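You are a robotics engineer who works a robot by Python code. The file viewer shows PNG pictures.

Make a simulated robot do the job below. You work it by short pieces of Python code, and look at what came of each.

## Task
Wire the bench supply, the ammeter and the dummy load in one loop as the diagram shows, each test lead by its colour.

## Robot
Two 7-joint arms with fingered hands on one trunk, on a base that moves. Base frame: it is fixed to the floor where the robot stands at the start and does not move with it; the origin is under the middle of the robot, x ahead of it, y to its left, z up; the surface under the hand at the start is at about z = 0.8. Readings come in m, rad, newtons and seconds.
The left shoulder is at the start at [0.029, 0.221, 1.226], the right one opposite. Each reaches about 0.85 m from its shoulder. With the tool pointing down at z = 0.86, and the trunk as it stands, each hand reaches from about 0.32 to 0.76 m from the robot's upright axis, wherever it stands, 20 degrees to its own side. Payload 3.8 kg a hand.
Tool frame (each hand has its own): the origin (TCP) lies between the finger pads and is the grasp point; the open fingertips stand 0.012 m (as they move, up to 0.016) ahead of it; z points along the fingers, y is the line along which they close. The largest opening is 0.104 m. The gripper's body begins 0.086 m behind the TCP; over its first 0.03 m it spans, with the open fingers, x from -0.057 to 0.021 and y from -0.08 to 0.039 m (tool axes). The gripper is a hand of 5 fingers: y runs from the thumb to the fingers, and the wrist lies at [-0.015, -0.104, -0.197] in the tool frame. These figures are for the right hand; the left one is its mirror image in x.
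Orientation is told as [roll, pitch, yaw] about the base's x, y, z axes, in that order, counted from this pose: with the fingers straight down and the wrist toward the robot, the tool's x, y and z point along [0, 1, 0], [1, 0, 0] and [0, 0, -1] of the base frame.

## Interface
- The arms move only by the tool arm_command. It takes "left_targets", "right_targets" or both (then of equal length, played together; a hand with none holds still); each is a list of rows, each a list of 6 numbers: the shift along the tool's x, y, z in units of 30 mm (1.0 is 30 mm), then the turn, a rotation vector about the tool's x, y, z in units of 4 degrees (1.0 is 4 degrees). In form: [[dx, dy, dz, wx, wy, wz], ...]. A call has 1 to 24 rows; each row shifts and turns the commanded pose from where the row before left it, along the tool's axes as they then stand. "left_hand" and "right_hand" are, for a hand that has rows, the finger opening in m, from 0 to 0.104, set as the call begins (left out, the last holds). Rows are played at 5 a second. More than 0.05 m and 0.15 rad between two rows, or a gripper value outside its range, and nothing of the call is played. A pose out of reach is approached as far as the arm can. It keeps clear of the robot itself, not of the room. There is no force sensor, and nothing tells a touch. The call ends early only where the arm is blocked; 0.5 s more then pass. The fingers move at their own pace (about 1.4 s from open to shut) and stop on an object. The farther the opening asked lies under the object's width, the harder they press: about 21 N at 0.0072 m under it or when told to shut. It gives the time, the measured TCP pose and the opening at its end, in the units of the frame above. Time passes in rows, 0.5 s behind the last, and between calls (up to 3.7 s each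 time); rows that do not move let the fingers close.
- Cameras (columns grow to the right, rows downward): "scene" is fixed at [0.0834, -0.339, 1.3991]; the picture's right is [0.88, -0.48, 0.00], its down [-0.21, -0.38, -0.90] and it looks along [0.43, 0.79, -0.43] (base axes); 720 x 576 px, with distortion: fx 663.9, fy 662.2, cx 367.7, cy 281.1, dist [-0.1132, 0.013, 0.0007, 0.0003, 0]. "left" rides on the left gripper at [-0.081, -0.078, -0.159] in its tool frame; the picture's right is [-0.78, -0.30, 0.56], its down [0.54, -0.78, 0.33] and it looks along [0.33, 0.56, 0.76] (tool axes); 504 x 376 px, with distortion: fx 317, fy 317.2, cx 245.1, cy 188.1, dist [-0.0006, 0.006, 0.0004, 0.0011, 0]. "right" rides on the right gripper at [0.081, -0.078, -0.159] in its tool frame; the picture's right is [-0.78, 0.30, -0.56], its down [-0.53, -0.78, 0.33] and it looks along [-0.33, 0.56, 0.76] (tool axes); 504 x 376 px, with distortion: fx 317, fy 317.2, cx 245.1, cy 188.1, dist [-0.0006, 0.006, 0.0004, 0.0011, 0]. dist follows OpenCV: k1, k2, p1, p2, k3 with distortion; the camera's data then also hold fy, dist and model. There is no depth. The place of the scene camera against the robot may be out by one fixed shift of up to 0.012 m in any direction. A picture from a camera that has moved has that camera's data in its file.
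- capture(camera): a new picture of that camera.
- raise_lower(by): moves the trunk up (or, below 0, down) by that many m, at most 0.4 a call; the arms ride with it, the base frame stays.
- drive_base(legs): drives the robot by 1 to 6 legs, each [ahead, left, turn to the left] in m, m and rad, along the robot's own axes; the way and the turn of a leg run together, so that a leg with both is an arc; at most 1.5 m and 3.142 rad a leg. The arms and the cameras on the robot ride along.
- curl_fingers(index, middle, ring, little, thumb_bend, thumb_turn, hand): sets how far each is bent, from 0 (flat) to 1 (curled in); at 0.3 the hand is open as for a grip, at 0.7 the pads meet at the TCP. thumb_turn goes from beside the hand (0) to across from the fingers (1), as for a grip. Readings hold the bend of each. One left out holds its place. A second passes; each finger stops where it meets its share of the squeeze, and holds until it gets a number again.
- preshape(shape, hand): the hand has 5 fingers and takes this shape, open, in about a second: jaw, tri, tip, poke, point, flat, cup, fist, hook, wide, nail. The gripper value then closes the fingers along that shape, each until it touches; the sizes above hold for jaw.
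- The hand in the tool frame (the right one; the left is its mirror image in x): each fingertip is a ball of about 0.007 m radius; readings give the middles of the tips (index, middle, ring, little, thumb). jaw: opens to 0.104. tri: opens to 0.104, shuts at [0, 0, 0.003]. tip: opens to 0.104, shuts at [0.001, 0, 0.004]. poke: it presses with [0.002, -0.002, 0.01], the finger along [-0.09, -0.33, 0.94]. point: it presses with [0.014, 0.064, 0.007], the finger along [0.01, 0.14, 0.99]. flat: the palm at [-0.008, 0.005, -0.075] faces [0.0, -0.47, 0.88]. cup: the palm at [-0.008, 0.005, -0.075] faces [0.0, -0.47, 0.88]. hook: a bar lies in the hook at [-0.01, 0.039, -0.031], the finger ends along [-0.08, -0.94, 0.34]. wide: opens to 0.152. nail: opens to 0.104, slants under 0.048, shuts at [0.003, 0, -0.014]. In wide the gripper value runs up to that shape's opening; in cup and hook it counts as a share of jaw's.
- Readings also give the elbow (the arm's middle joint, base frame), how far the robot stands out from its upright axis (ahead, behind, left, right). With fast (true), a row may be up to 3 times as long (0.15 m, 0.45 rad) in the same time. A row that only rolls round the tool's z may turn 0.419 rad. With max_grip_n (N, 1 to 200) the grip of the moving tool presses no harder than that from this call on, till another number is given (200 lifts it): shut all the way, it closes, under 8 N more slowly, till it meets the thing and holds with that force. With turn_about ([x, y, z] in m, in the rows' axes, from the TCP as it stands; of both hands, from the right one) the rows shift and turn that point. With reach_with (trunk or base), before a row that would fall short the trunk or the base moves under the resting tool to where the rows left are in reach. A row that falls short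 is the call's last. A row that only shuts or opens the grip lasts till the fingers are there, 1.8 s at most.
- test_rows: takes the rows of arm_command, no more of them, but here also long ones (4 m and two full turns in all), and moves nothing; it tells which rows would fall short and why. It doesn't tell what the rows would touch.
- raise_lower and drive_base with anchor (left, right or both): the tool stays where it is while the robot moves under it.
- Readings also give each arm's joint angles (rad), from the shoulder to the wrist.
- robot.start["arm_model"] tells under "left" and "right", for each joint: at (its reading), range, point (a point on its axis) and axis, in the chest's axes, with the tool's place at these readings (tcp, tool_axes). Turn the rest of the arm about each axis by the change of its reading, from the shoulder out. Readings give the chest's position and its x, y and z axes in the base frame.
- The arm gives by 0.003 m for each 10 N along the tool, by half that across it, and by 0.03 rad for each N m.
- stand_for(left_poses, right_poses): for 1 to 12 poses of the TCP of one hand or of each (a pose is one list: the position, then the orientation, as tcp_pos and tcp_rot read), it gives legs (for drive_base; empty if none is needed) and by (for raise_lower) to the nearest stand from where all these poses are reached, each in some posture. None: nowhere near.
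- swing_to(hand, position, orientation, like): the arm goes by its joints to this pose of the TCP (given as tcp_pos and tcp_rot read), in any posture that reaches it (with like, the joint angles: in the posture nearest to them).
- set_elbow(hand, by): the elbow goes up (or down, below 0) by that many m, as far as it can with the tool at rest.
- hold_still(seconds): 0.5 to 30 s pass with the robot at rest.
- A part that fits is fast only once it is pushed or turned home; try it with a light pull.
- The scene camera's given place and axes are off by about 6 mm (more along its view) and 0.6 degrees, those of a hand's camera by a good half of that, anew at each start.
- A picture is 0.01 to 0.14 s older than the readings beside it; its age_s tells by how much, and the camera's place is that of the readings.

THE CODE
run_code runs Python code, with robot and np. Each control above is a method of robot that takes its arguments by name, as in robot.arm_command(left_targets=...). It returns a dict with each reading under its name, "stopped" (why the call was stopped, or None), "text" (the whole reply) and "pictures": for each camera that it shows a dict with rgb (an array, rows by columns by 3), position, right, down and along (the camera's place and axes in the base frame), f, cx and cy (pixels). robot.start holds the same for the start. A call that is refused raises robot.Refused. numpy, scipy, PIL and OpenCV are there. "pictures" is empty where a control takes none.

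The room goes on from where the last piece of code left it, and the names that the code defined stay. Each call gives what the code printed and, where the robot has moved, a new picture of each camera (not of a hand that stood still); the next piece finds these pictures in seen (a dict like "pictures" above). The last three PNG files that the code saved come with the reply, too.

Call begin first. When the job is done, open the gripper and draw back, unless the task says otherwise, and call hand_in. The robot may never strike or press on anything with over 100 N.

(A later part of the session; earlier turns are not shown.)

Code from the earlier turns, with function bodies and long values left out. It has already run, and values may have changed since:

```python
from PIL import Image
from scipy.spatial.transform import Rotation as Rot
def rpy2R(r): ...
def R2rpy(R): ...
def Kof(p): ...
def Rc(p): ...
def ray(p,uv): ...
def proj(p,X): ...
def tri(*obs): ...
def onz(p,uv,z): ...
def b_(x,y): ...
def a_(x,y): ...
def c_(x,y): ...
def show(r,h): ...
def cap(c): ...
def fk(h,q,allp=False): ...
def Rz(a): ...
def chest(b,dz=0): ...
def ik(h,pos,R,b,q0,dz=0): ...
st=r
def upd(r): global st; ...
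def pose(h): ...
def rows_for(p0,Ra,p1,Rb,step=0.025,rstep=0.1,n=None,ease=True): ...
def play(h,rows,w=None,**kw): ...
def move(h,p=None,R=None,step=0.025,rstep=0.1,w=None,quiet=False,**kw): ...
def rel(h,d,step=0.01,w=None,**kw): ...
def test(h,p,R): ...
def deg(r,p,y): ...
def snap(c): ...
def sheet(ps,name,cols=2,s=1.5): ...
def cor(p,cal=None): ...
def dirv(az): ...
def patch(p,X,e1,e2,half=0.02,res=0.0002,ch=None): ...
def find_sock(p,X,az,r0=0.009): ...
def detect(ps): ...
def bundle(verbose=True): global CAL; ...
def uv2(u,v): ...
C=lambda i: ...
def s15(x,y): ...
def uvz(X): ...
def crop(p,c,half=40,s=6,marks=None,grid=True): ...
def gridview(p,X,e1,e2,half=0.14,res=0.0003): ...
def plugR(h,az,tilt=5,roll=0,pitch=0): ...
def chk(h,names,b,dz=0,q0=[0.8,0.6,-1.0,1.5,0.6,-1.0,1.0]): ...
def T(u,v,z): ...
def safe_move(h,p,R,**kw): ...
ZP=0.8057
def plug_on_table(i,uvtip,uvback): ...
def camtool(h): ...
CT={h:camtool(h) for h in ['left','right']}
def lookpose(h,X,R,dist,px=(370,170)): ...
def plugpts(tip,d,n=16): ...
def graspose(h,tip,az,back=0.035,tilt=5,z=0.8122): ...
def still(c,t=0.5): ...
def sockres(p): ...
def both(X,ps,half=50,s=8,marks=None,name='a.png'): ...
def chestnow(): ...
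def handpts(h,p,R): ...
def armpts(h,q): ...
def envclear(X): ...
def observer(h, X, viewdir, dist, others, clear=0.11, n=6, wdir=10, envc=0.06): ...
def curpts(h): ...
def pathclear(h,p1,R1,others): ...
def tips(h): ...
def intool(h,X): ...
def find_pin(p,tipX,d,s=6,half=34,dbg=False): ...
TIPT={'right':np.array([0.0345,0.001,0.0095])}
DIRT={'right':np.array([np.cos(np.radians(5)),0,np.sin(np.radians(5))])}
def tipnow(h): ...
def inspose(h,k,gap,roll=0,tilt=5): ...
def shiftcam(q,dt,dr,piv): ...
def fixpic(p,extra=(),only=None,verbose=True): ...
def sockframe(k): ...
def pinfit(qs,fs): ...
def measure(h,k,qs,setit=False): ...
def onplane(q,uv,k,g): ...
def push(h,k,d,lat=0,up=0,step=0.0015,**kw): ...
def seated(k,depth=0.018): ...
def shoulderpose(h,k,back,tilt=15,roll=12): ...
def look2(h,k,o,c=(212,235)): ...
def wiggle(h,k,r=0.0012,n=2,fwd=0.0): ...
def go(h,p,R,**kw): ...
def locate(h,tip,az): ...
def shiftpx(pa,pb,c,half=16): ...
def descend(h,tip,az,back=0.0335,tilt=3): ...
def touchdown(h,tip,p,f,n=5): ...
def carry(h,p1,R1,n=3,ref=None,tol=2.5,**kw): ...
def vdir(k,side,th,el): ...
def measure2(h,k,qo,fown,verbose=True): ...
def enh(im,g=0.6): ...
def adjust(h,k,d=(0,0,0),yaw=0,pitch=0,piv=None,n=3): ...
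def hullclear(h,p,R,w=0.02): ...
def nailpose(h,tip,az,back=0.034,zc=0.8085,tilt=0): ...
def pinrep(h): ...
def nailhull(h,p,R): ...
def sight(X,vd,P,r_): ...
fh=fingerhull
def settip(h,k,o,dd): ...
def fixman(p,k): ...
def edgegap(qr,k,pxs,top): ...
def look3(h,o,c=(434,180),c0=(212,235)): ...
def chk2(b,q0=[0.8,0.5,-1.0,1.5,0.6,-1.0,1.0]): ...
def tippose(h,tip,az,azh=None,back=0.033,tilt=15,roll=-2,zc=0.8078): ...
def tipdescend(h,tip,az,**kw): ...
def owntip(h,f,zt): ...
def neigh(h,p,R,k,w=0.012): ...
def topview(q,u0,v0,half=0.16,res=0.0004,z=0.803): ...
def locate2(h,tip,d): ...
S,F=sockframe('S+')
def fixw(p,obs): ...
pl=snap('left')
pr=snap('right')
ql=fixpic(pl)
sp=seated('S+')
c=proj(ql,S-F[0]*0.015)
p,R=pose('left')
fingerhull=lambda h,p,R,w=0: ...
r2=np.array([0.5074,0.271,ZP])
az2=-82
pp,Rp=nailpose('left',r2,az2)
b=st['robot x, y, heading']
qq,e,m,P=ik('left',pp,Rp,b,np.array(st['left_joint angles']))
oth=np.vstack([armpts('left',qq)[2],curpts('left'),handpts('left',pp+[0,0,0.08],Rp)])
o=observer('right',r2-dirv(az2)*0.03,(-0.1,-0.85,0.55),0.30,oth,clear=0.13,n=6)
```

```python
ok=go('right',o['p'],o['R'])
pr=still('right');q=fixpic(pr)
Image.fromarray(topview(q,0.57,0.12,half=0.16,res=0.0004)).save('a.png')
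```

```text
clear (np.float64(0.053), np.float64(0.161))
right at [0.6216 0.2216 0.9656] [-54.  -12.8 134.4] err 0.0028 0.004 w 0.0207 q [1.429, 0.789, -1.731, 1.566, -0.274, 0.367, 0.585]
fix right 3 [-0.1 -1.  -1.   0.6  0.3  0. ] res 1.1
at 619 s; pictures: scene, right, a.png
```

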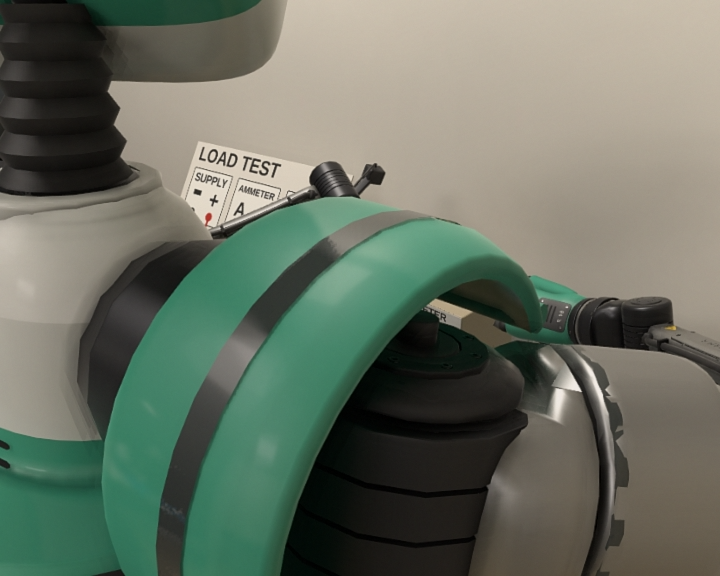

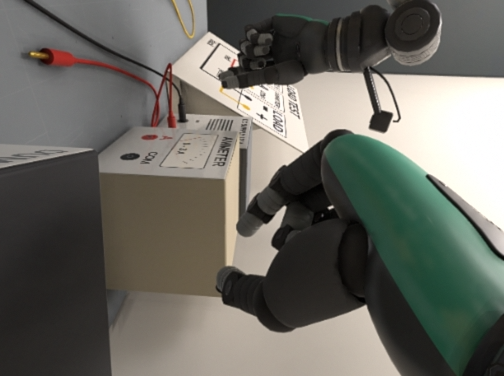

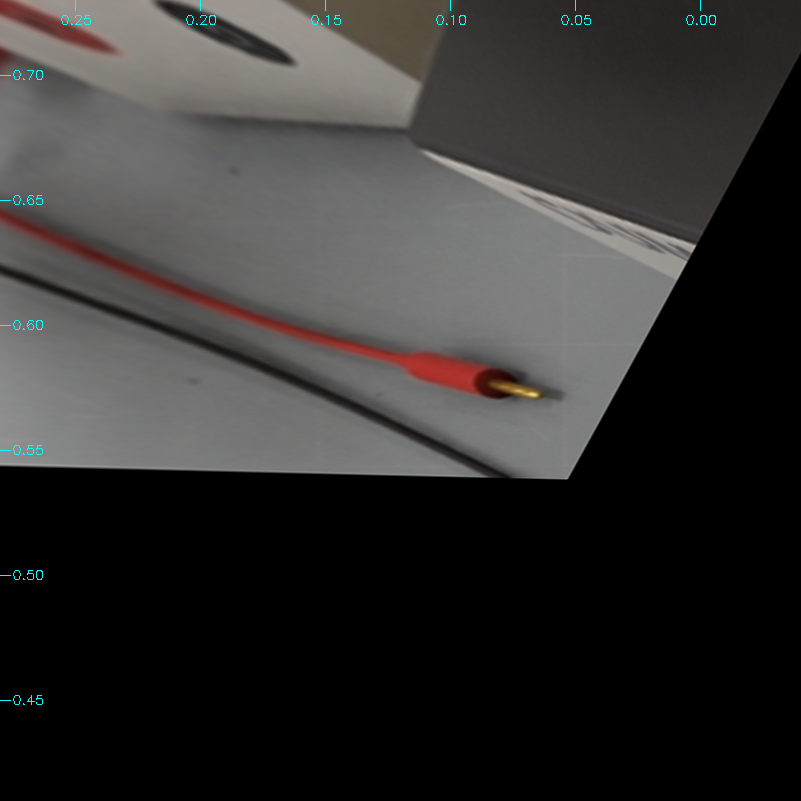

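```python
f=find_pin(q,r2,dirv(az2));t=onz(q,f['tip'],ZP);bq=onz(q,f['base'],ZP);print(t,uvz(t),np.degrees(np.arctan2(*(t-bq)[1::-1])))
for (u,v,a) in [(0.605,0.095,-82),(0.61,0.095,-70),(0.615,0.095,-55),(0.62,0.095,-40),(0.62,0.085,-60),(0.625,0.10,-30)]:
    c=T(u,v,ZP);tip=c+dirv(a)*0.034
    pp,Rp=nailpose('left',tip,a);P,r_=nailhull('left',pp,Rp)
    print(u,v,a,hullclear('left',pp,Rp)[0].min(),'thumbIP',uvz(P[9]).round(3),'tip',uvz(tip).round(3))
```

```text
[0.5057 0.2715 0.8057] [0.5706 0.0595 0.8057] -81.87016588670569
0.605 0.095 -82 15.0 thumbIP [0.574 0.109 0.81 ] tip [0.596 0.062 0.806]
0.61 0.095 -70 12.0 thumbIP [0.577 0.102 0.81 ] tip [0.608 0.061 0.806]
0.615 0.095 -55 8.0 thumbIP [0.581 0.093 0.81 ] tip [0.622 0.062 0.806]
0.62 0.095 -40 7.0 thumbIP [0.587 0.085 0.81 ] tip [0.635 0.065 0.806]
0.62 0.085 -60 2.0 thumbIP [0.586 0.086 0.81 ] tip [0.624 0.051 0.806]
0.625 0.1 -30 6.0 thumbIP [0.595 0.084 0.81 ] tip [0.645 0.073 0.806]
at 619 s; pictures: none, as the robot has not moved
```

```python
fingerhull=fh
r2=t.copy();az2=-81.9
Rk=plugR('left',az2-5,8,-2)
pk=T(0.540,0.075,0.86)
print(hullclear('left',pk,Rk))
p,R=pose('left')
mid=T(0.56,0.15,0.92)
print(test('left',mid,Rk))
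if go('left',mid,Rk):
    go('left',pk,Rk,env=0.03)
pl=still('left');ql=fixpic(pl)
Image.fromarray(topview(ql,0.56,0.08,half=0.14,res=0.00035)).save('a.png')
```

```text
(array([110.,  98.,  90.,  96.,  92.,  81.,  77., 134., 143., 148., 143., 148., 208., 216.]), array([ 49.,  64.,  87., 130.,  79.,  83.,  91.,  48.,  66.,  98., 127., 155., 223., 222.]))
every row is in reach
left fingertips at the last pose, as now bent (base frame): [[0.48, 0.351, 0.916], [0.455, 0.366, 0.964], [0.451, 0.383, 0.97], [0.449, 0.395, 0.975], [0.443, 0.35, 0.916]]
clear (np.float64(0.062), np.float64(0.182))
left at [0.462  0.3511 0.9185] [-8.2 -2.1  3. ] err 0.0017 0.004 w 0.0259 q [0.684, 1.009, -0.829, 2.035, 0.881, -0.998, 0.586]
clear (np.float64(0.055), np.float64(0.145))
left at [0.4716 0.2734 0.8605] [-7.7 -1.8  3.2] err 0.0010 0.006 w 0.0259 q [0.618, 0.794, -0.944, 2.004, 0.572, -1.04, 0.738]
fix left 1 [-0.3  0.7 -0.5  0.2  0.2  0.1] res 0.1
at 625 s; pictures: scene, left, a.png
```

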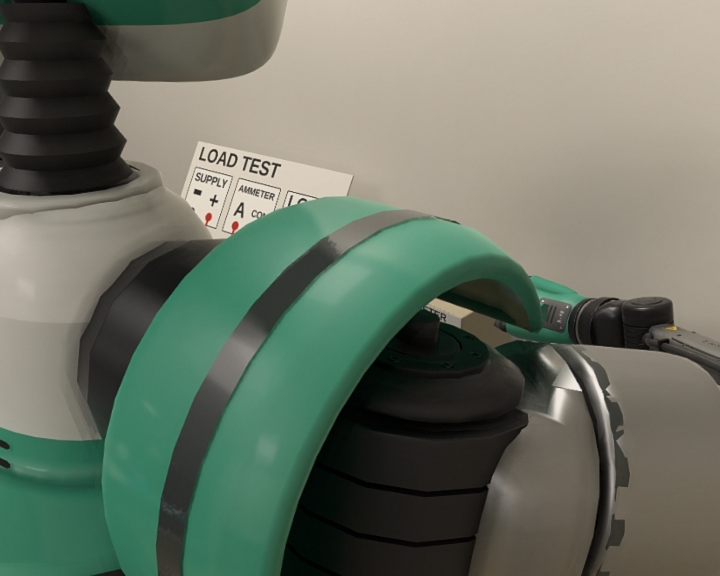

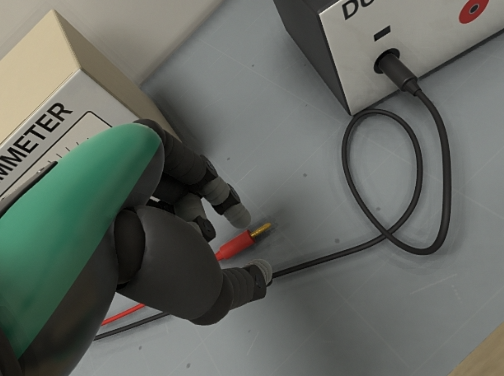

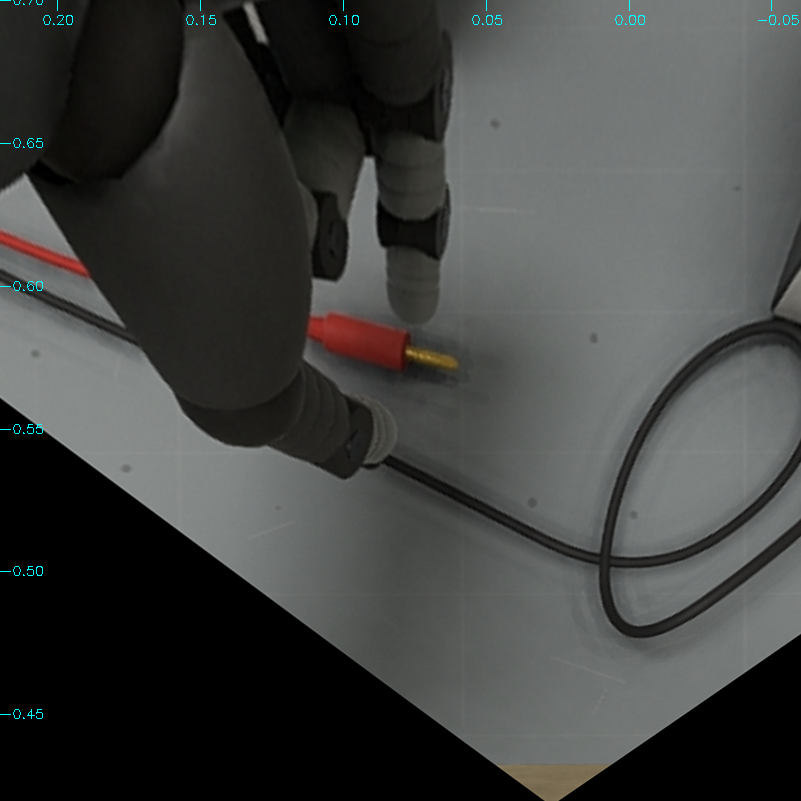

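```python
move('left',T(0.535,0.075,0.822),Rk,step=0.012)
print(tips('left')[[0,4]].round(4))
dz=0.8072-tips('left')[[0,4],2].mean()
rel('left',np.array([0,0,dz]),step=0.004)
print(tips('left')[[0,4]].round(4))
p1=still('left')
play('left',[[0]*6]*6,0.0,max_grip_n=4)
p2=still('left')
rel('left',T(-0.02,0.003,0),step=0.004)
p3=still('left')
print(st['left_width'],tips('left')[[0,4]].round(4))
sheet([crop(x,(270,240),60,4) for x in (p1,p2,p3)],'a.png',cols=3,s=1)
```

```text
left at [0.464  0.2727 0.822 ] [-8.  -2.2  3.2] err 0.0025 0.003 w 0.0259 q [0.55, 0.784, -0.967, 1.95, 0.499, -0.942, 0.745]
[[0.4821 0.2721 0.8195]
 [0.4459 0.2711 0.8185]]
left moved [ 0.0012  0.0002 -0.0104] asked [ 0.      0.     -0.0118] w 0.026
[[0.4833 0.2724 0.8091]
 [0.4471 0.2713 0.808 ]]
left moved [-0.0179 -0.004   0.0001] asked [-0.0196 -0.0048  0.    ] w 0.0
0.0 [[0.4548 0.2655 0.8074]
 [0.4452 0.2682 0.809 ]]
at 632 s; pictures: scene, left, a.png
```

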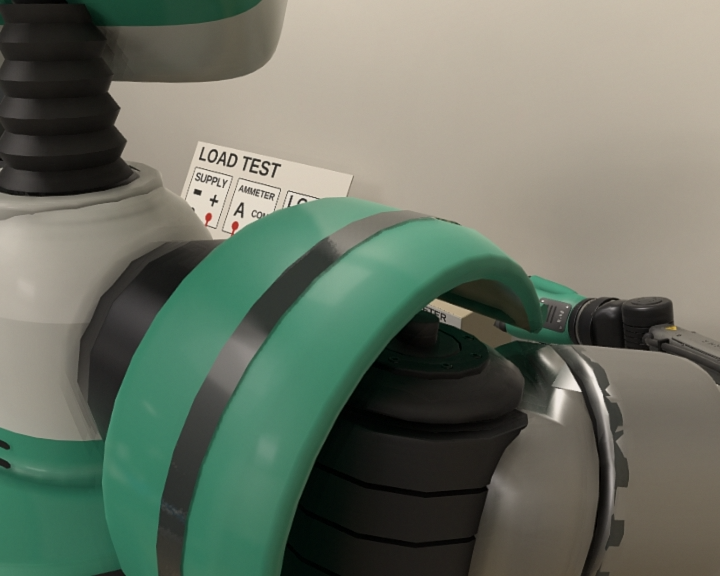

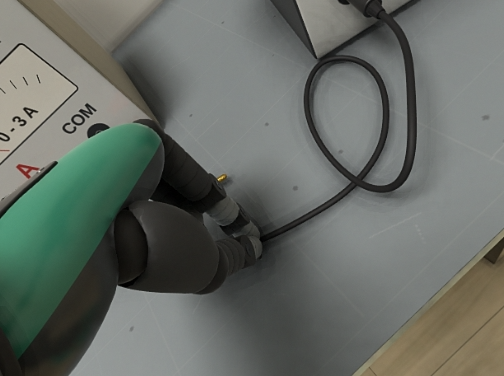

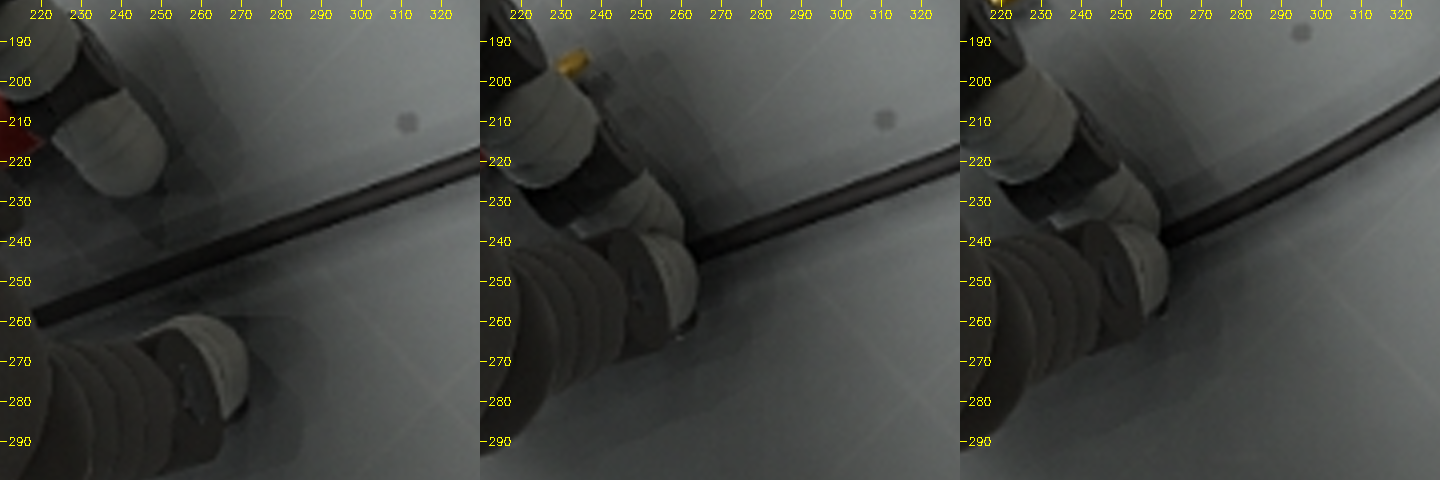

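```python
rel('left',T(-0.027,0.008,0),step=0.004)
play('left',[[0]*6]*4,0.021)
rel('left',np.array([0,0,0.05]),step=0.01)
move('left',T(0.56,0.11,0.88),plugR('left',az2,0))
r=upd(robot.preshape(shape='nail',hand='left'))
play('left',[[0]*6]*6,0.0215)
fingerhull=lambda h,p,R,w=0:nailhull(h,p,R)
pl=still('left');ql=fixpic(pl)
pr=snap('right');q=fixpic(pr)
sheet([topview(ql,0.56,0.08,half=0.14,res=0.0004),topview(q,0.56,0.12,half=0.14,res=0.0004)],'a.png',s=1)
print(st['left_width'],st['left_fingertips'])
```

```text
left moved [-0.0279 -0.001  -0.0005] asked [-0.028  -0.0028  0.    ] w 0.0
left moved [-0.0001 -0.0006  0.0491] asked [0.   0.   0.05] w 0.0231
left at [0.4764 0.3145 0.8786] [0.2 0.4 8.1] err 0.0015 0.008 w 0.0231 q [0.693, 0.787, -0.942, 2.0, 0.525, -1.216, 0.759]
fix right 2 [ 0.2 -0.9 -1.2 -0.1  0.   0.2] res 0.9
0.0222 [[-0.0024, 0.018, -0.0144], [0.0086, -0.0024, -0.0468], [0.0255, -0.0074, -0.0549], [0.0354, -0.0089, -0.0618], [-0.0021, -0.0189, -0.0153]]
at 643 s; pictures: scene, left, a.png
```

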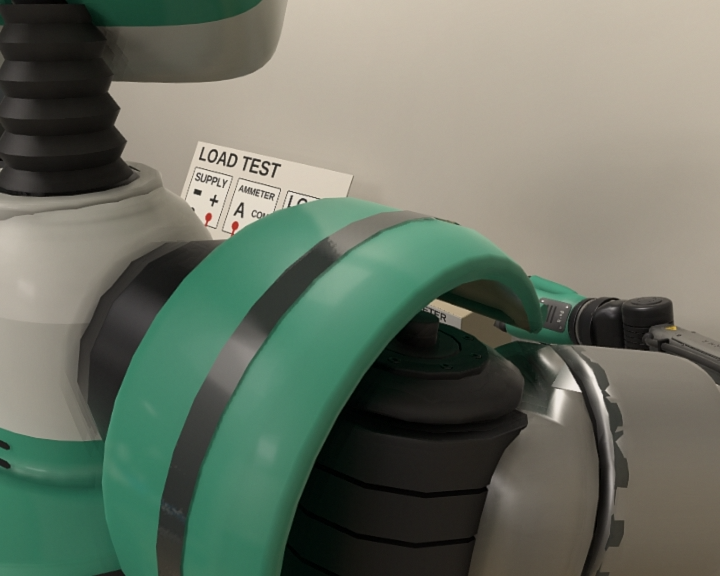

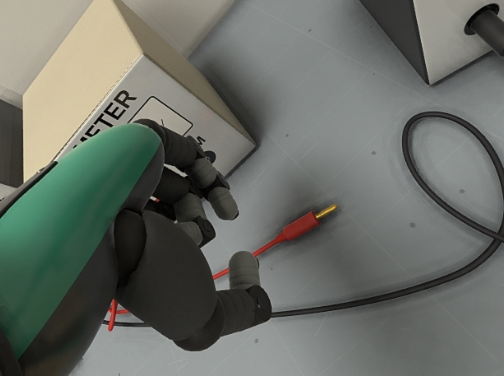

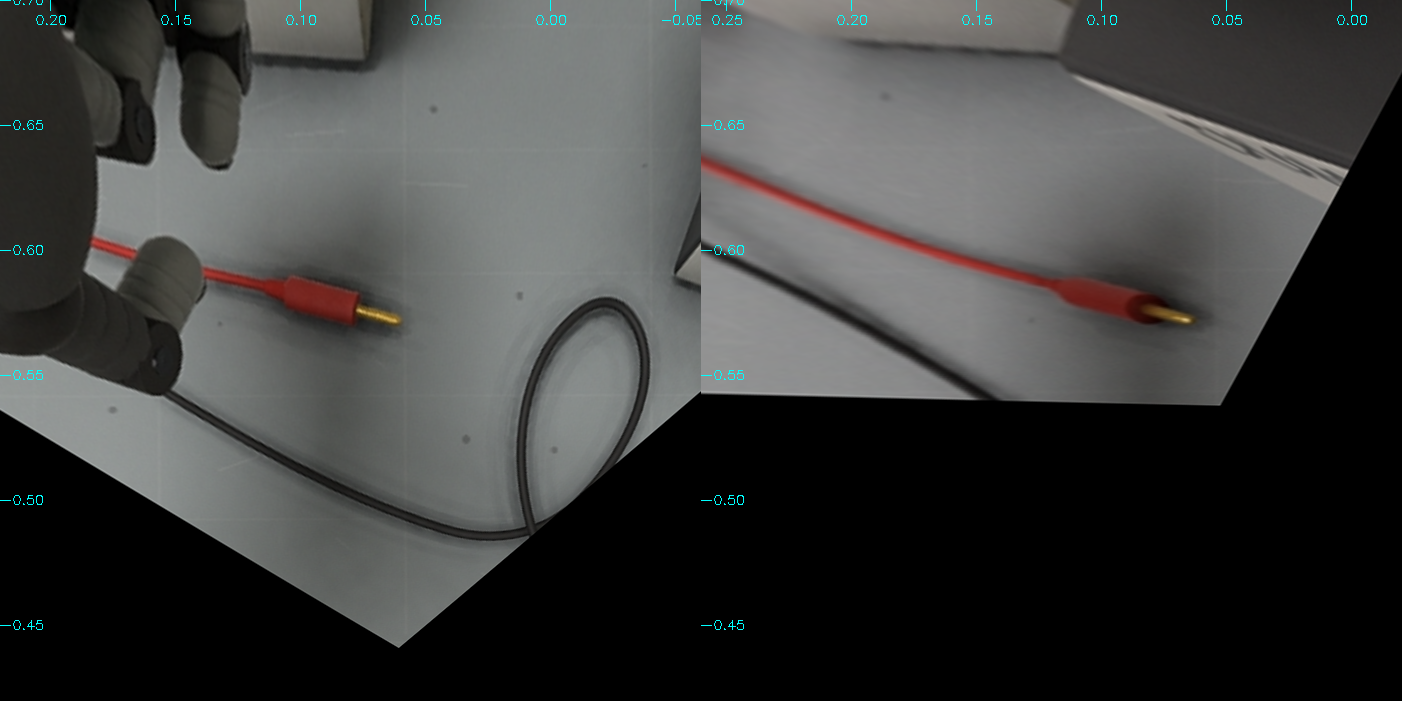

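```python
h='left'
tip,a,p,f=locate(h,r2,az2)
gp,gR=nailpose(h,tip,a);print(hullclear(h,gp,gR))
move(h,gp+[0,0,0.03],gR,step=0.012)
tip,a,p,f=locate(h,tip,a)
gp,gR=nailpose(h,tip,a);move(h,gp+[0,0,0.012],gR,step=0.008)
tip,a,p,f=locate(h,tip,a)
print(tips(h)[[0,4]].round(4))
Image.fromarray(crop(p,(270,240),60,6)).save('a.png')
```

```text
tip [0.5048 0.2713 0.8057] az -83.0 pin len 0.0183 px [336.2 205.2] tool [-0.047   0.023   0.0738]
(array([ 78.,  61.,  45.,  55.,  53.,  44.,  40.,  99., 109., 118., 123., 123., 110., 106., 133., 152.]), array([  1.,   7.,  24.,  62.,  14.,  20.,  30.,   1.,   1.,   1.,  20.,  35.,  62.,  94., 150., 154.]))
left at [0.5003 0.3076 0.8232] [-0.1  0.2  6.9] err 0.0011 0.005 w 0.0222 q [0.667, 0.681, -0.993, 1.805, 0.452, -1.082, 0.721]
tip [0.5047 0.2712 0.8057] az -82.8 pin len 0.0184 px [308.5 219.6] tool [-0.0367  0.0002  0.0179]
left at [0.5018 0.3084 0.806 ] [ 0.3 -0.2  7.1] err 0.0010 0.007 w 0.0222 q [0.648, 0.667, -1.004, 1.768, 0.415, -1.045, 0.724]
tip [0.5052 0.2706 0.8057] az -82.6 pin len 0.0184 px [297.9 211.9] tool [-0.0381 -0.0013  0.0002]
[[0.5199 0.3084 0.8206]
 [0.4833 0.3041 0.8213]]
at 647 s; pictures: scene, left, a.png
```

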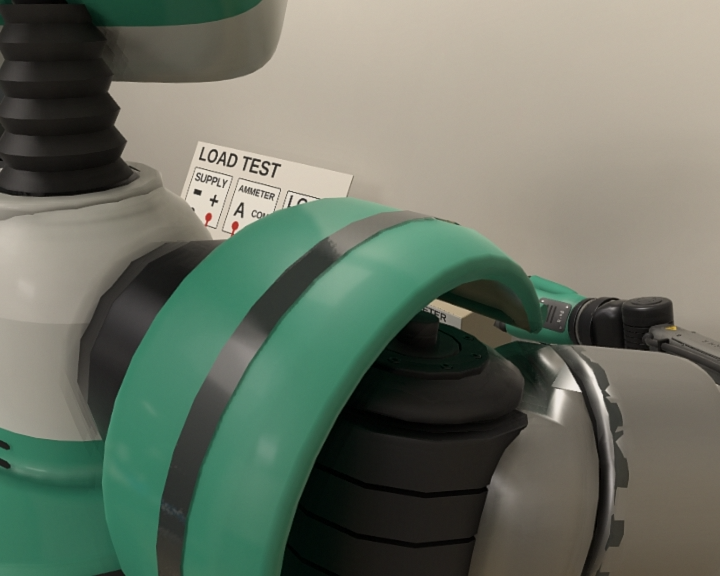

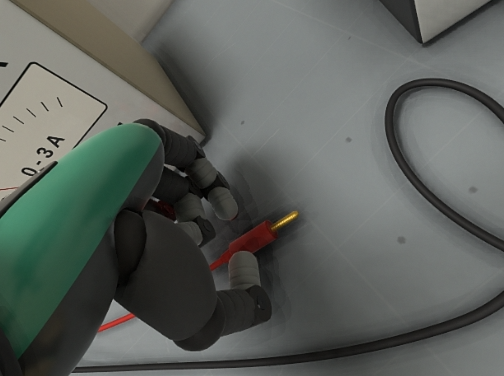

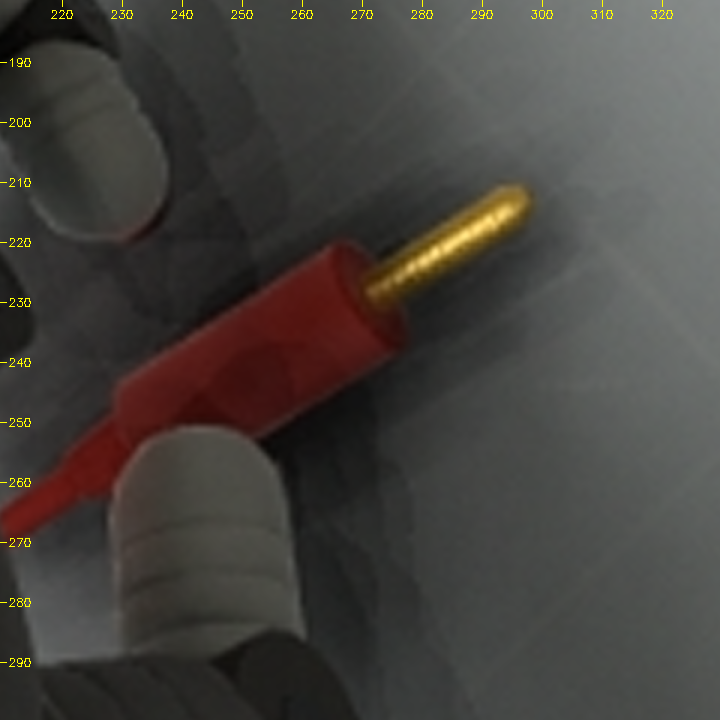

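```python
p0,R0=pose(h)
d=R0@np.array([-0.001,-0.0008,0]);d[2]=0.7935-p0[2]
rel(h,d,step=0.003)
tip,a,p1,f=locate(h,tip,a);print(pose(h)[0],tips(h)[[0,4]].round(4))
play(h,[[0]*6]*8,0.0,max_grip_n=5)
p2,f2=pinrep(h) if False else (snap(h),None)
print('w',st['left_width'],st['left_fingertips'][0],st['left_fingertips'][4])
TIPT[h]=np.array([-0.037,0,-0.012]);DIRT[h]=np.array([-1.,0,0])
rel(h,np.array([0,0,0.024]),step=0.008)
p3,f3=pinrep(h)
upd(robot.hold_still(seconds=2))
p4,f4=pinrep(h)
sheet([crop(x,(262,228),45,5) for x in (p1,p2,p4)],'a.png',cols=3,s=1)
```

```text
left moved [-0.002  -0.0013 -0.013 ] asked [-0.0007 -0.0011 -0.0126] w 0.0222
tip [0.5042 0.2711 0.8057] az -82.5 pin len 0.0184 px [284.5 204.9] tool [-0.0359 -0.0047 -0.0129]
[0.4998 0.3072 0.7932] [[0.5177 0.3092 0.8077]
 [0.482  0.3002 0.8083]]
w 0.0064 [-0.003, 0.0095, -0.0134] [-0.0035, -0.0127, -0.0153]
left moved [0.0014 0.0008 0.0227] asked [0.    0.    0.024] w 0.0063
t 652.9 w 0.0063 (array([286.76, 209.49]), array([258.99, 225.1 ]), np.float64(150.7))
t 654.9 w 0.0073 (array([287.28, 210.72]), array([258.97, 225.99]), np.float64(151.7))
at 655 s; pictures: scene, left, a.png
```

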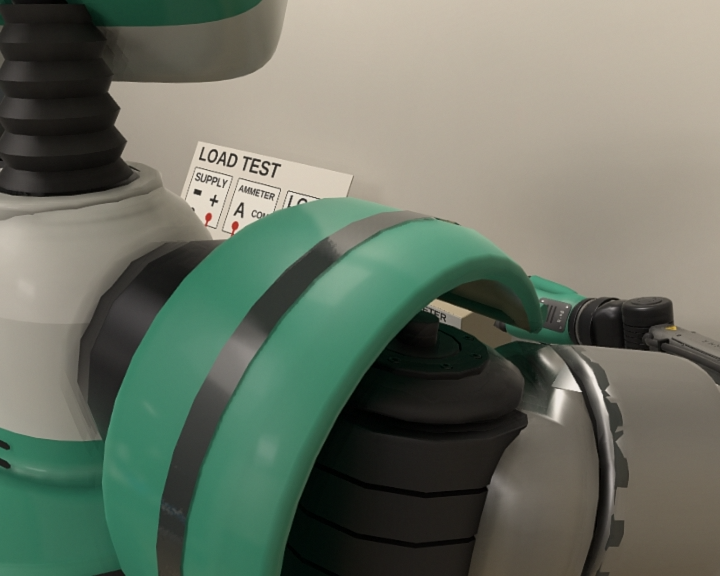

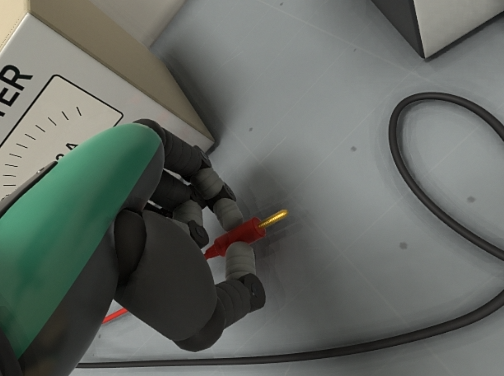

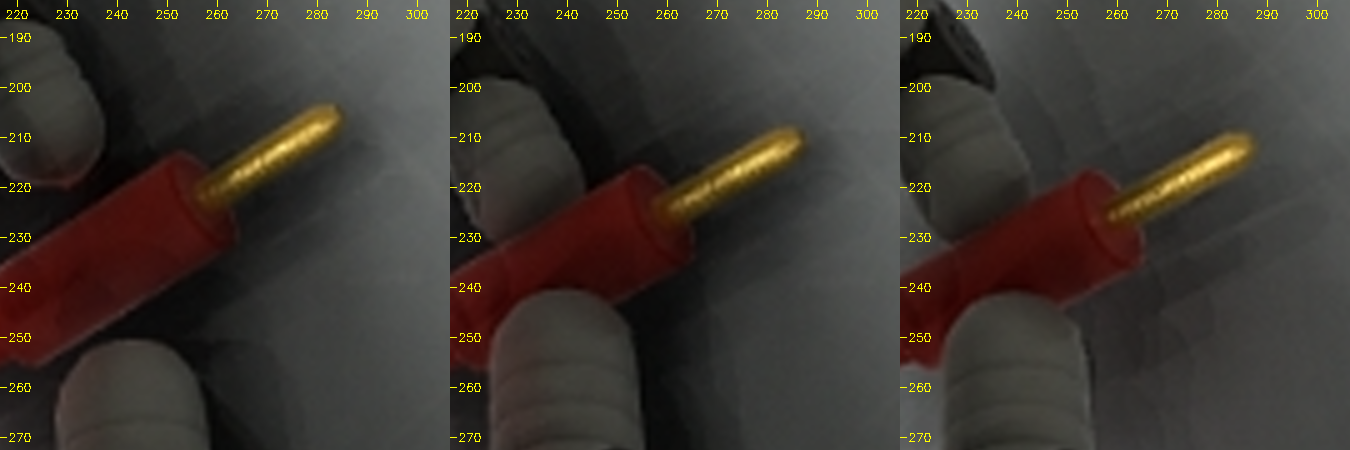

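```python
for i in range(3):
    upd(robot.hold_still(seconds=2.5));p4,f4=pinrep(h);print(st['left_fingertips'][0],st['left_fingertips'][4])
pr=snap('right');qr=fixpic(pr)
t_,d_=tipnow(h)
sheet([crop(p4,(252,232),45,6),enh(crop(pr,proj(qr,t_),27,10))],'a.png',s=1)
```

```text
t 657.4 w 0.0073 (array([287.27, 210.7 ]), array([258.96, 226.04]), np.float64(151.6))
[-0.0034, 0.0091, -0.0138] [-0.0014, -0.0125, -0.0159]
t 659.9 w 0.0064 (array([286.6 , 208.86]), array([258.91, 224.94]), np.float64(149.9))
[-0.0027, 0.0087, -0.0139] [-0.0033, -0.0133, -0.0152]
t 662.4 w 0.0064 (array([286.53, 208.88]), array([258.92, 224.94]), np.float64(149.8))
[-0.0027, 0.0087, -0.0139] [-0.0033, -0.0133, -0.0152]
fix right 2 [ 0.1 -0.8 -1.1 -0.3 -0.   0.3] res 0.7
at 662 s; pictures: scene, a.png
```

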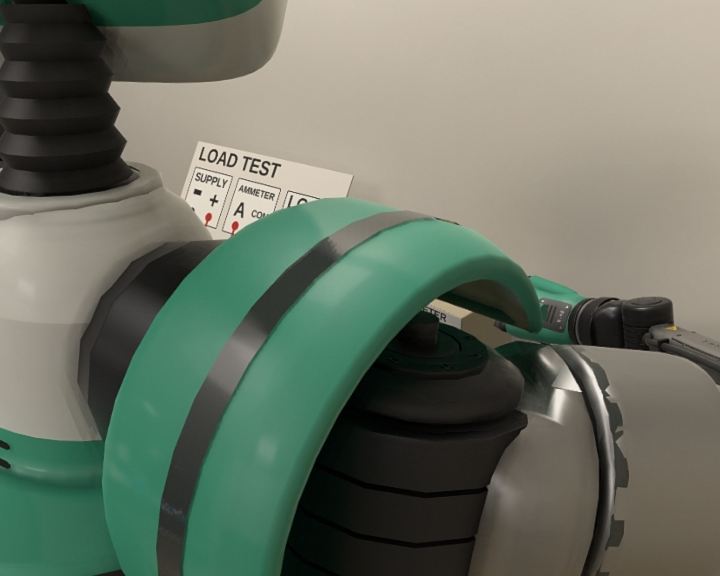

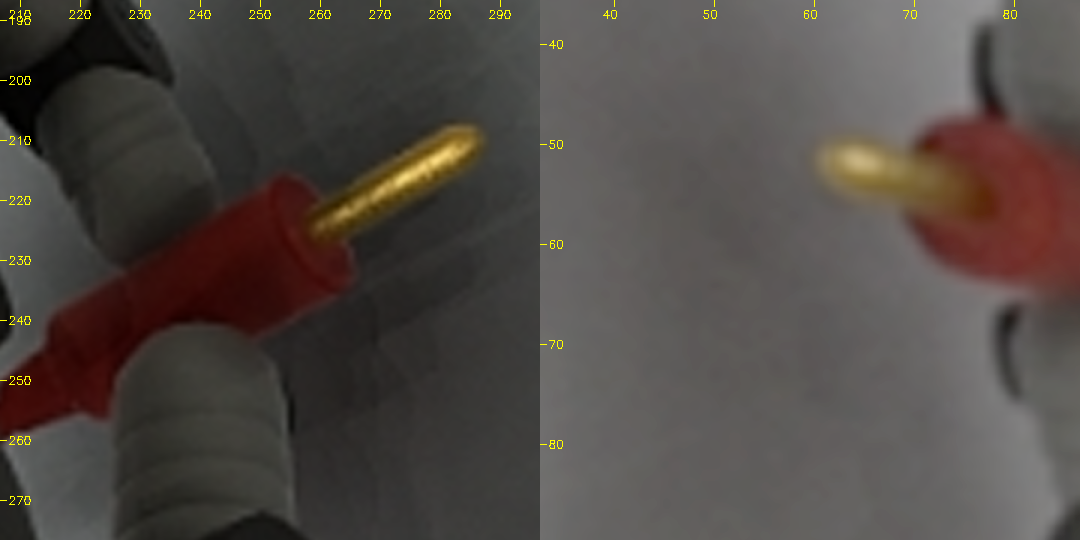

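```python
k='A';S,F=sockframe(k)
ql=cor(p4);ql['fixed']=0
o_,dd,fs=measure(h,k,[ql,qr])
print(owntip(h,f4,-0.0115))
DIRT[h]=np.array([-1,0,0.0]);TIPT[h]=owntip(h,f4,-0.0115)[0]
for gap in (0.035,0.0,-0.013):
    pi_,Ri=inspose(h,k,gap,roll=0)
    print(gap,uvz(pi_).round(3),hullclear(h,pi_,Ri)[0],neigh(h,pi_,Ri,'S+'))
pi_,Ri=inspose(h,k,0.035)
print(test(h,pi_,Ri)[:80])
p0,Ra=pose(h);rv=Rot.from_matrix(Ra.T@Ri).as_rotvec()
for t in np.linspace(0,1,6):
    print(hullclear(h,p0+(pi_-p0)*t,Ra@Rot.from_rotvec(rv*t).as_matrix())[0].min(),end=' ')
print(pathclear(h,pi_,Ri,curpts('right')))
```

```text
tip mm (fwd,left,up) [-104.22 -118.7   -10.78] dir yaw -103.4 pitch 1.1 ray miss [0.31 0.31] tool [-0.036  -0.008  -0.0133] [-0.9857 -0.1655 -0.0305]
(array([-0.0351, -0.0042, -0.0115]), array([0.3472, 0.4523, 0.8215]))
0.035 [0.61  0.181 0.828] [ 60.  57.  54.  48.  70.  88. 105.  59.  62.  64.  62.  57.  47.  52.  40.  48.] 0.0611
0.0 [0.645 0.178 0.828] [25. 22. 19. 13. 35. 53. 70. 24. 27. 29. 27. 22. 12. 19. 40. 44.] 0.0413
-0.013 [0.658 0.177 0.828] [12.  9.  7.  0. 22. 40. 57. 11. 14. 16. 14.  9. -1.  7. 40. 44.] 0.038
every row is in reach
left fingertips at the last pose, as now bent (base frame)
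43.0 37.0 36.0 38.0 44.0 40.0 (np.float64(0.011), np.float64(0.042))
at 662 s; pictures: scene
```

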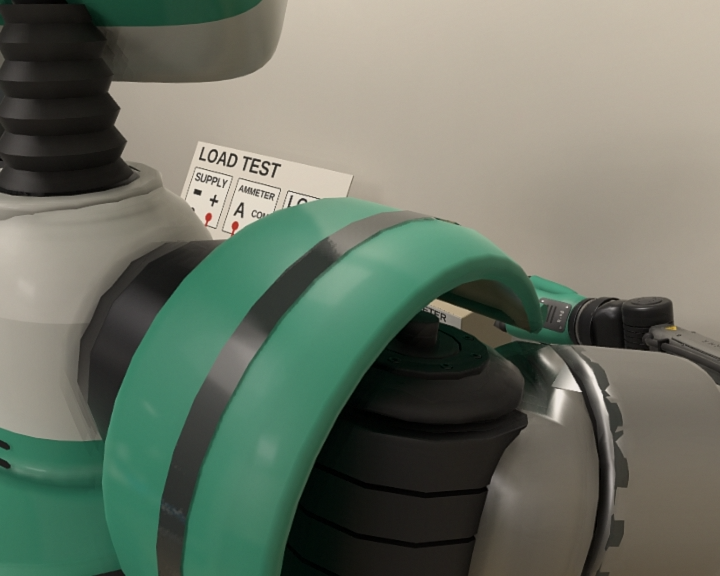

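```python
b=st['robot x, y, heading']
pe,Re=inspose(h,k,-0.012)
qq,e,m,P=ik('left',pe,Re,b,np.array([0.78,0.48,-0.69,1.3,0.3,-1.6,2.0]));print(qq.round(2),e,m)
ps,Rs=shoulderpose(h,k,0.033,15,8)
qs_,e,m,P=ik('left',ps,Rs,b,qq);print(qs_.round(2),e,m)
path=np.vstack([handpts(h,p0+(pi_-p0)*t,Ra@Rot.from_rotvec(rv*t).as_matrix()) for t in np.linspace(0,1,7)])
oth=np.vstack([armpts('left',qq)[2],armpts('left',qs_)[2],curpts('left'),path])
o1=observer('right',S-F[0]*0.01,vdir(k,-1,68,22),0.30,oth,clear=0.11,n=6)
oth2=np.vstack([armpts('left',qq)[2],armpts('left',qs_)[2],handpts(h,pi_,Ri)])
o2=observer('right',S-F[0]*0.01,vdir(k,-1,68,22),0.2,oth2,clear=0.11,n=6)
```

```text
[ 1.31  0.26 -1.66  0.97  0.91 -1.68  2.3 ] 2.017744288702274e-05 0.32835048649848364
[ 0.95  0.47 -1.12  1.41  0.43 -1.74  2.37] 2.280905627474309e-05 0.26746603835891536
cost 3.73 tcp [ 0.741 -0.035  0.963] rpy [-32. -33. 100.] cam [ 0.576 -0.127  0.996] D 0.350 px [38. 53.] env 0.059 oth 0.109 dir [-0.27 -0.85  0.45] q [ 1.42  0.61 -1.71  1.25 -0.03  0.3   0.87]
cost 9.34 tcp [ 0.628 -0.213  1.05 ] rpy [-23. -85. -29.] cam [ 0.65  -0.039  0.974] D 0.251 px [49. 59.] env 0.059 oth 0.110 dir [-0.08 -0.84  0.54] q [ 0.64  0.08 -0.82  1.22 -1.7  -1.85  1.19]
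at 662 s; pictures: none, as the robot has not moved
```

```python
go('right',o1['p'],o1['R'])
p4,f4=pinrep(h)
pi_,Ri=inspose(h,k,0.065)
print(pathclear(h,pi_,Ri,curpts('right')))
if pathclear(h,pi_,Ri,curpts('right'))[1]>0.09:
    ok=carry(h,pi_,Ri,n=4,ref=f4['tip'],tol=4)
pl,fl=pinrep(h);pr=snap('right')
```

```text
clear (np.float64(0.055), np.float64(0.157))
right at [0.7009 0.2459 0.9591] [-31.7 -33.9 101.2] err 0.0049 0.025 w 0.0207 q [1.328, 0.628, -1.611, 1.271, 0.007, 0.251, 0.853]
t 664.2 w 0.0063 (array([287.54, 210.92]), array([260.2 , 225.81]), np.float64(151.4))
(np.float64(0.011), np.float64(0.135))
  leg 1 [0.582 0.116 0.819] w 0.0063 (array([287.6, 211.1]), array([ 0.88, -0.47]))
left at [0.4871 0.3494 0.825 ] [-0.2 -0.2 54.6] err 0.0036 0.003 w 0.0063 q [0.595, 0.503, -0.897, 1.756, 0.077, -1.587, 1.388]
  leg 2 [0.583 0.139 0.825] w 0.0063 (array([287.8, 211.4]), array([ 0.88, -0.47]))
left at [0.4807 0.3708 0.8232] [-0.1  0.1 77.8] err 0.0051 0.005 w 0.0063 q [0.599, 0.384, -0.82, 1.634, -0.012, -1.803, 1.621]
  leg 3 [0.585 0.161 0.823] w 0.0063 (array([287.8, 211.4]), array([ 0.88, -0.47]))
  leg 4 [0.581 0.182 0.828] w 0.0063 (array([287.4, 210.2]), array([ 0.88, -0.48]))
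t 670.6 w 0.0063 (array([287.43, 210.23]), array([260.43, 225.17]), np.float64(151.0))
at 671 s; pictures: scene, right, left
```

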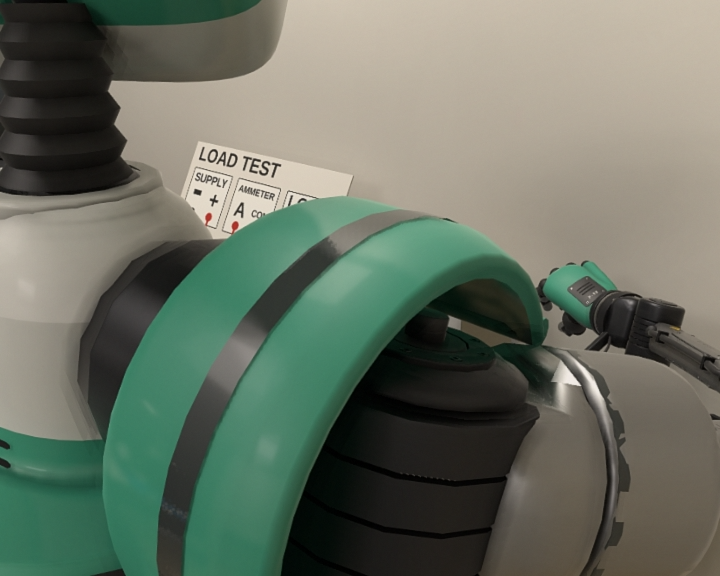

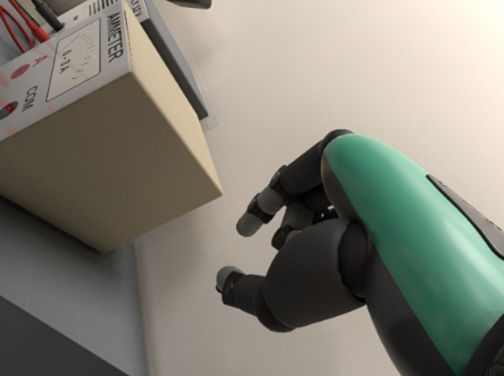

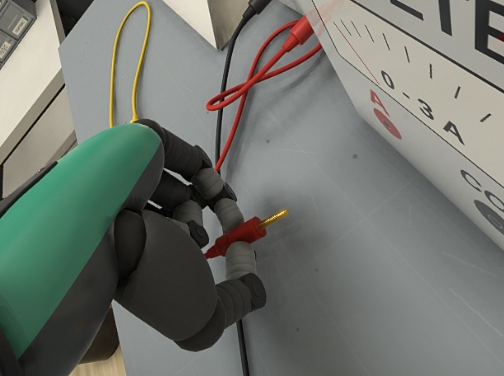

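```python
qr=fixpic(pr);print(proj(qr,S),proj(qr,S-F[0]*0.01),proj(qr,S-F[0]*0.03),uvz(qr['position']))
ql=fixpic(pl);sockres(pl)
def reaim(h,X,px,shift=(0,0,0)):
    p,R=pose(h);c,Rct=CT[h];cam=p+R@c;Rcw=R@Rct
    cam2=cam+T(*shift)
    v=(X-cam2);v/=np.linalg.norm(v);w=Rcw@np.array([(px[0]-245)/317,(px[1]-188)/317,1]);w/=np.linalg.norm(w)
    ax=np.cross(w,v);Q=Rot.from_rotvec(ax/np.linalg.norm(ax)*np.arcsin(np.linalg.norm(ax))).as_matrix()
    R2=Q@R;return cam2-R2@c,R2
for px,sh in [((70,90),(0,0,0)),((70,90),(0,0.03,0.015)),((60,90),(0,0.03,0.01)),((60,100),(-0.01,0.04,0.01)),((50,100),(-0.01,0.04,0.0))]:
    p2,R2=reaim('right',S,px,sh);pts=handpts('right',p2,R2)
    print(px,sh,uvz(p2).round(3),round(min(envclear(x) for x in pts),3),np.linalg.norm(pts[:,None]-oth2[None],axis=2).min().round(3),test('right',p2,R2)[:30])
```

```text
fix right 2 [-0.9 -1.  -0.6  1.5  0.4  0.1] res 0.8
[19.6263 70.8442] [ 8.9794 60.8505] [-14.4075  38.93  ] [ 0.5707 -0.1234  0.9906]
(70, 90) (0, 0, 0) [ 0.734 -0.028  0.955] 0.049 0.103 every row is in reach
right fi
(70, 90) (0, 0.03, 0.015) [ 0.736 -0.005  0.96 ] 0.054 0.077 every row is in reach
right fi
(60, 90) (0, 0.03, 0.01) [ 0.738 -0.006  0.96 ] 0.056 0.079 every row is in reach
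right fi
(60, 100) (-0.01, 0.04, 0.01) [0.73  0.002 0.962] 0.055 0.073 every row is in reach
right fi
(50, 100) (-0.01, 0.04, 0.0) [0.731 0.002 0.96 ] 0.053 0.075 every row is in reach
right fi
at 671 s; pictures: scene
```

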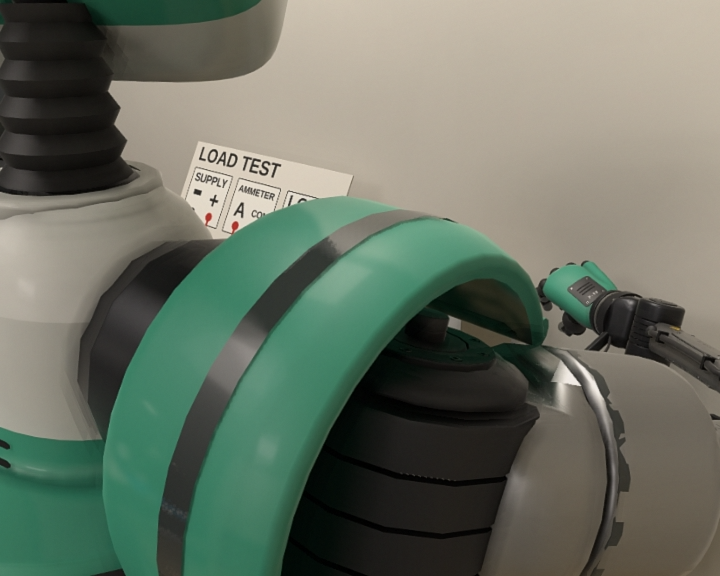

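```python
p2,R2=reaim('right',S,(72,95),(0,0.005,0.003))
go('right',p2,R2)
push(h,k,0.025,step=0.005)
pl=still(h);pr=snap('right');qr=fixpic(pr);ql=fixpic(pl)
o_,dd,fs=measure(h,k,[ql,qr])
t_,d_=tipnow(h)
sheet([crop(pl,(300,190),60,4,marks=[proj(ql,S),fs[0]['tip'],fs[0]['base']]),enh(crop(pr,(proj(qr,t_)+proj(qr,S))/2,40,6,marks=[proj(qr,S),fs[1]['tip'],fs[1]['base']]))],'a.png',s=1.4)
```

```text
clear (np.float64(0.05), np.float64(0.121))
right at [0.6872 0.2568 0.9568] [-29.9 -33.3 104.3] err 0.0013 0.007 w 0.0207 q [1.372, 0.59, -1.674, 1.232, 0.002, 0.319, 0.901]
moved (fwd,left,up) mm [25.9 -1.6  0. ] tip by reading [-38.5  -1.8  -0.4] w 0.0063 [-0.0032, 0.0089, -0.0147] [-0.0026, -0.0134, -0.0148]
fix right 3 [-1.  -0.5 -0.9  0.1 -0.   0.6] res 1.2
tip mm (fwd,left,up) [-38.37  -7.33   1.23] dir yaw 4.9 pitch -25.6 ray miss [0.14 0.14] tool [-0.0351 -0.0097 -0.0132] [-0.8988  0.0811  0.4307]
at 673 s; pictures: scene, right, left, a.png
```

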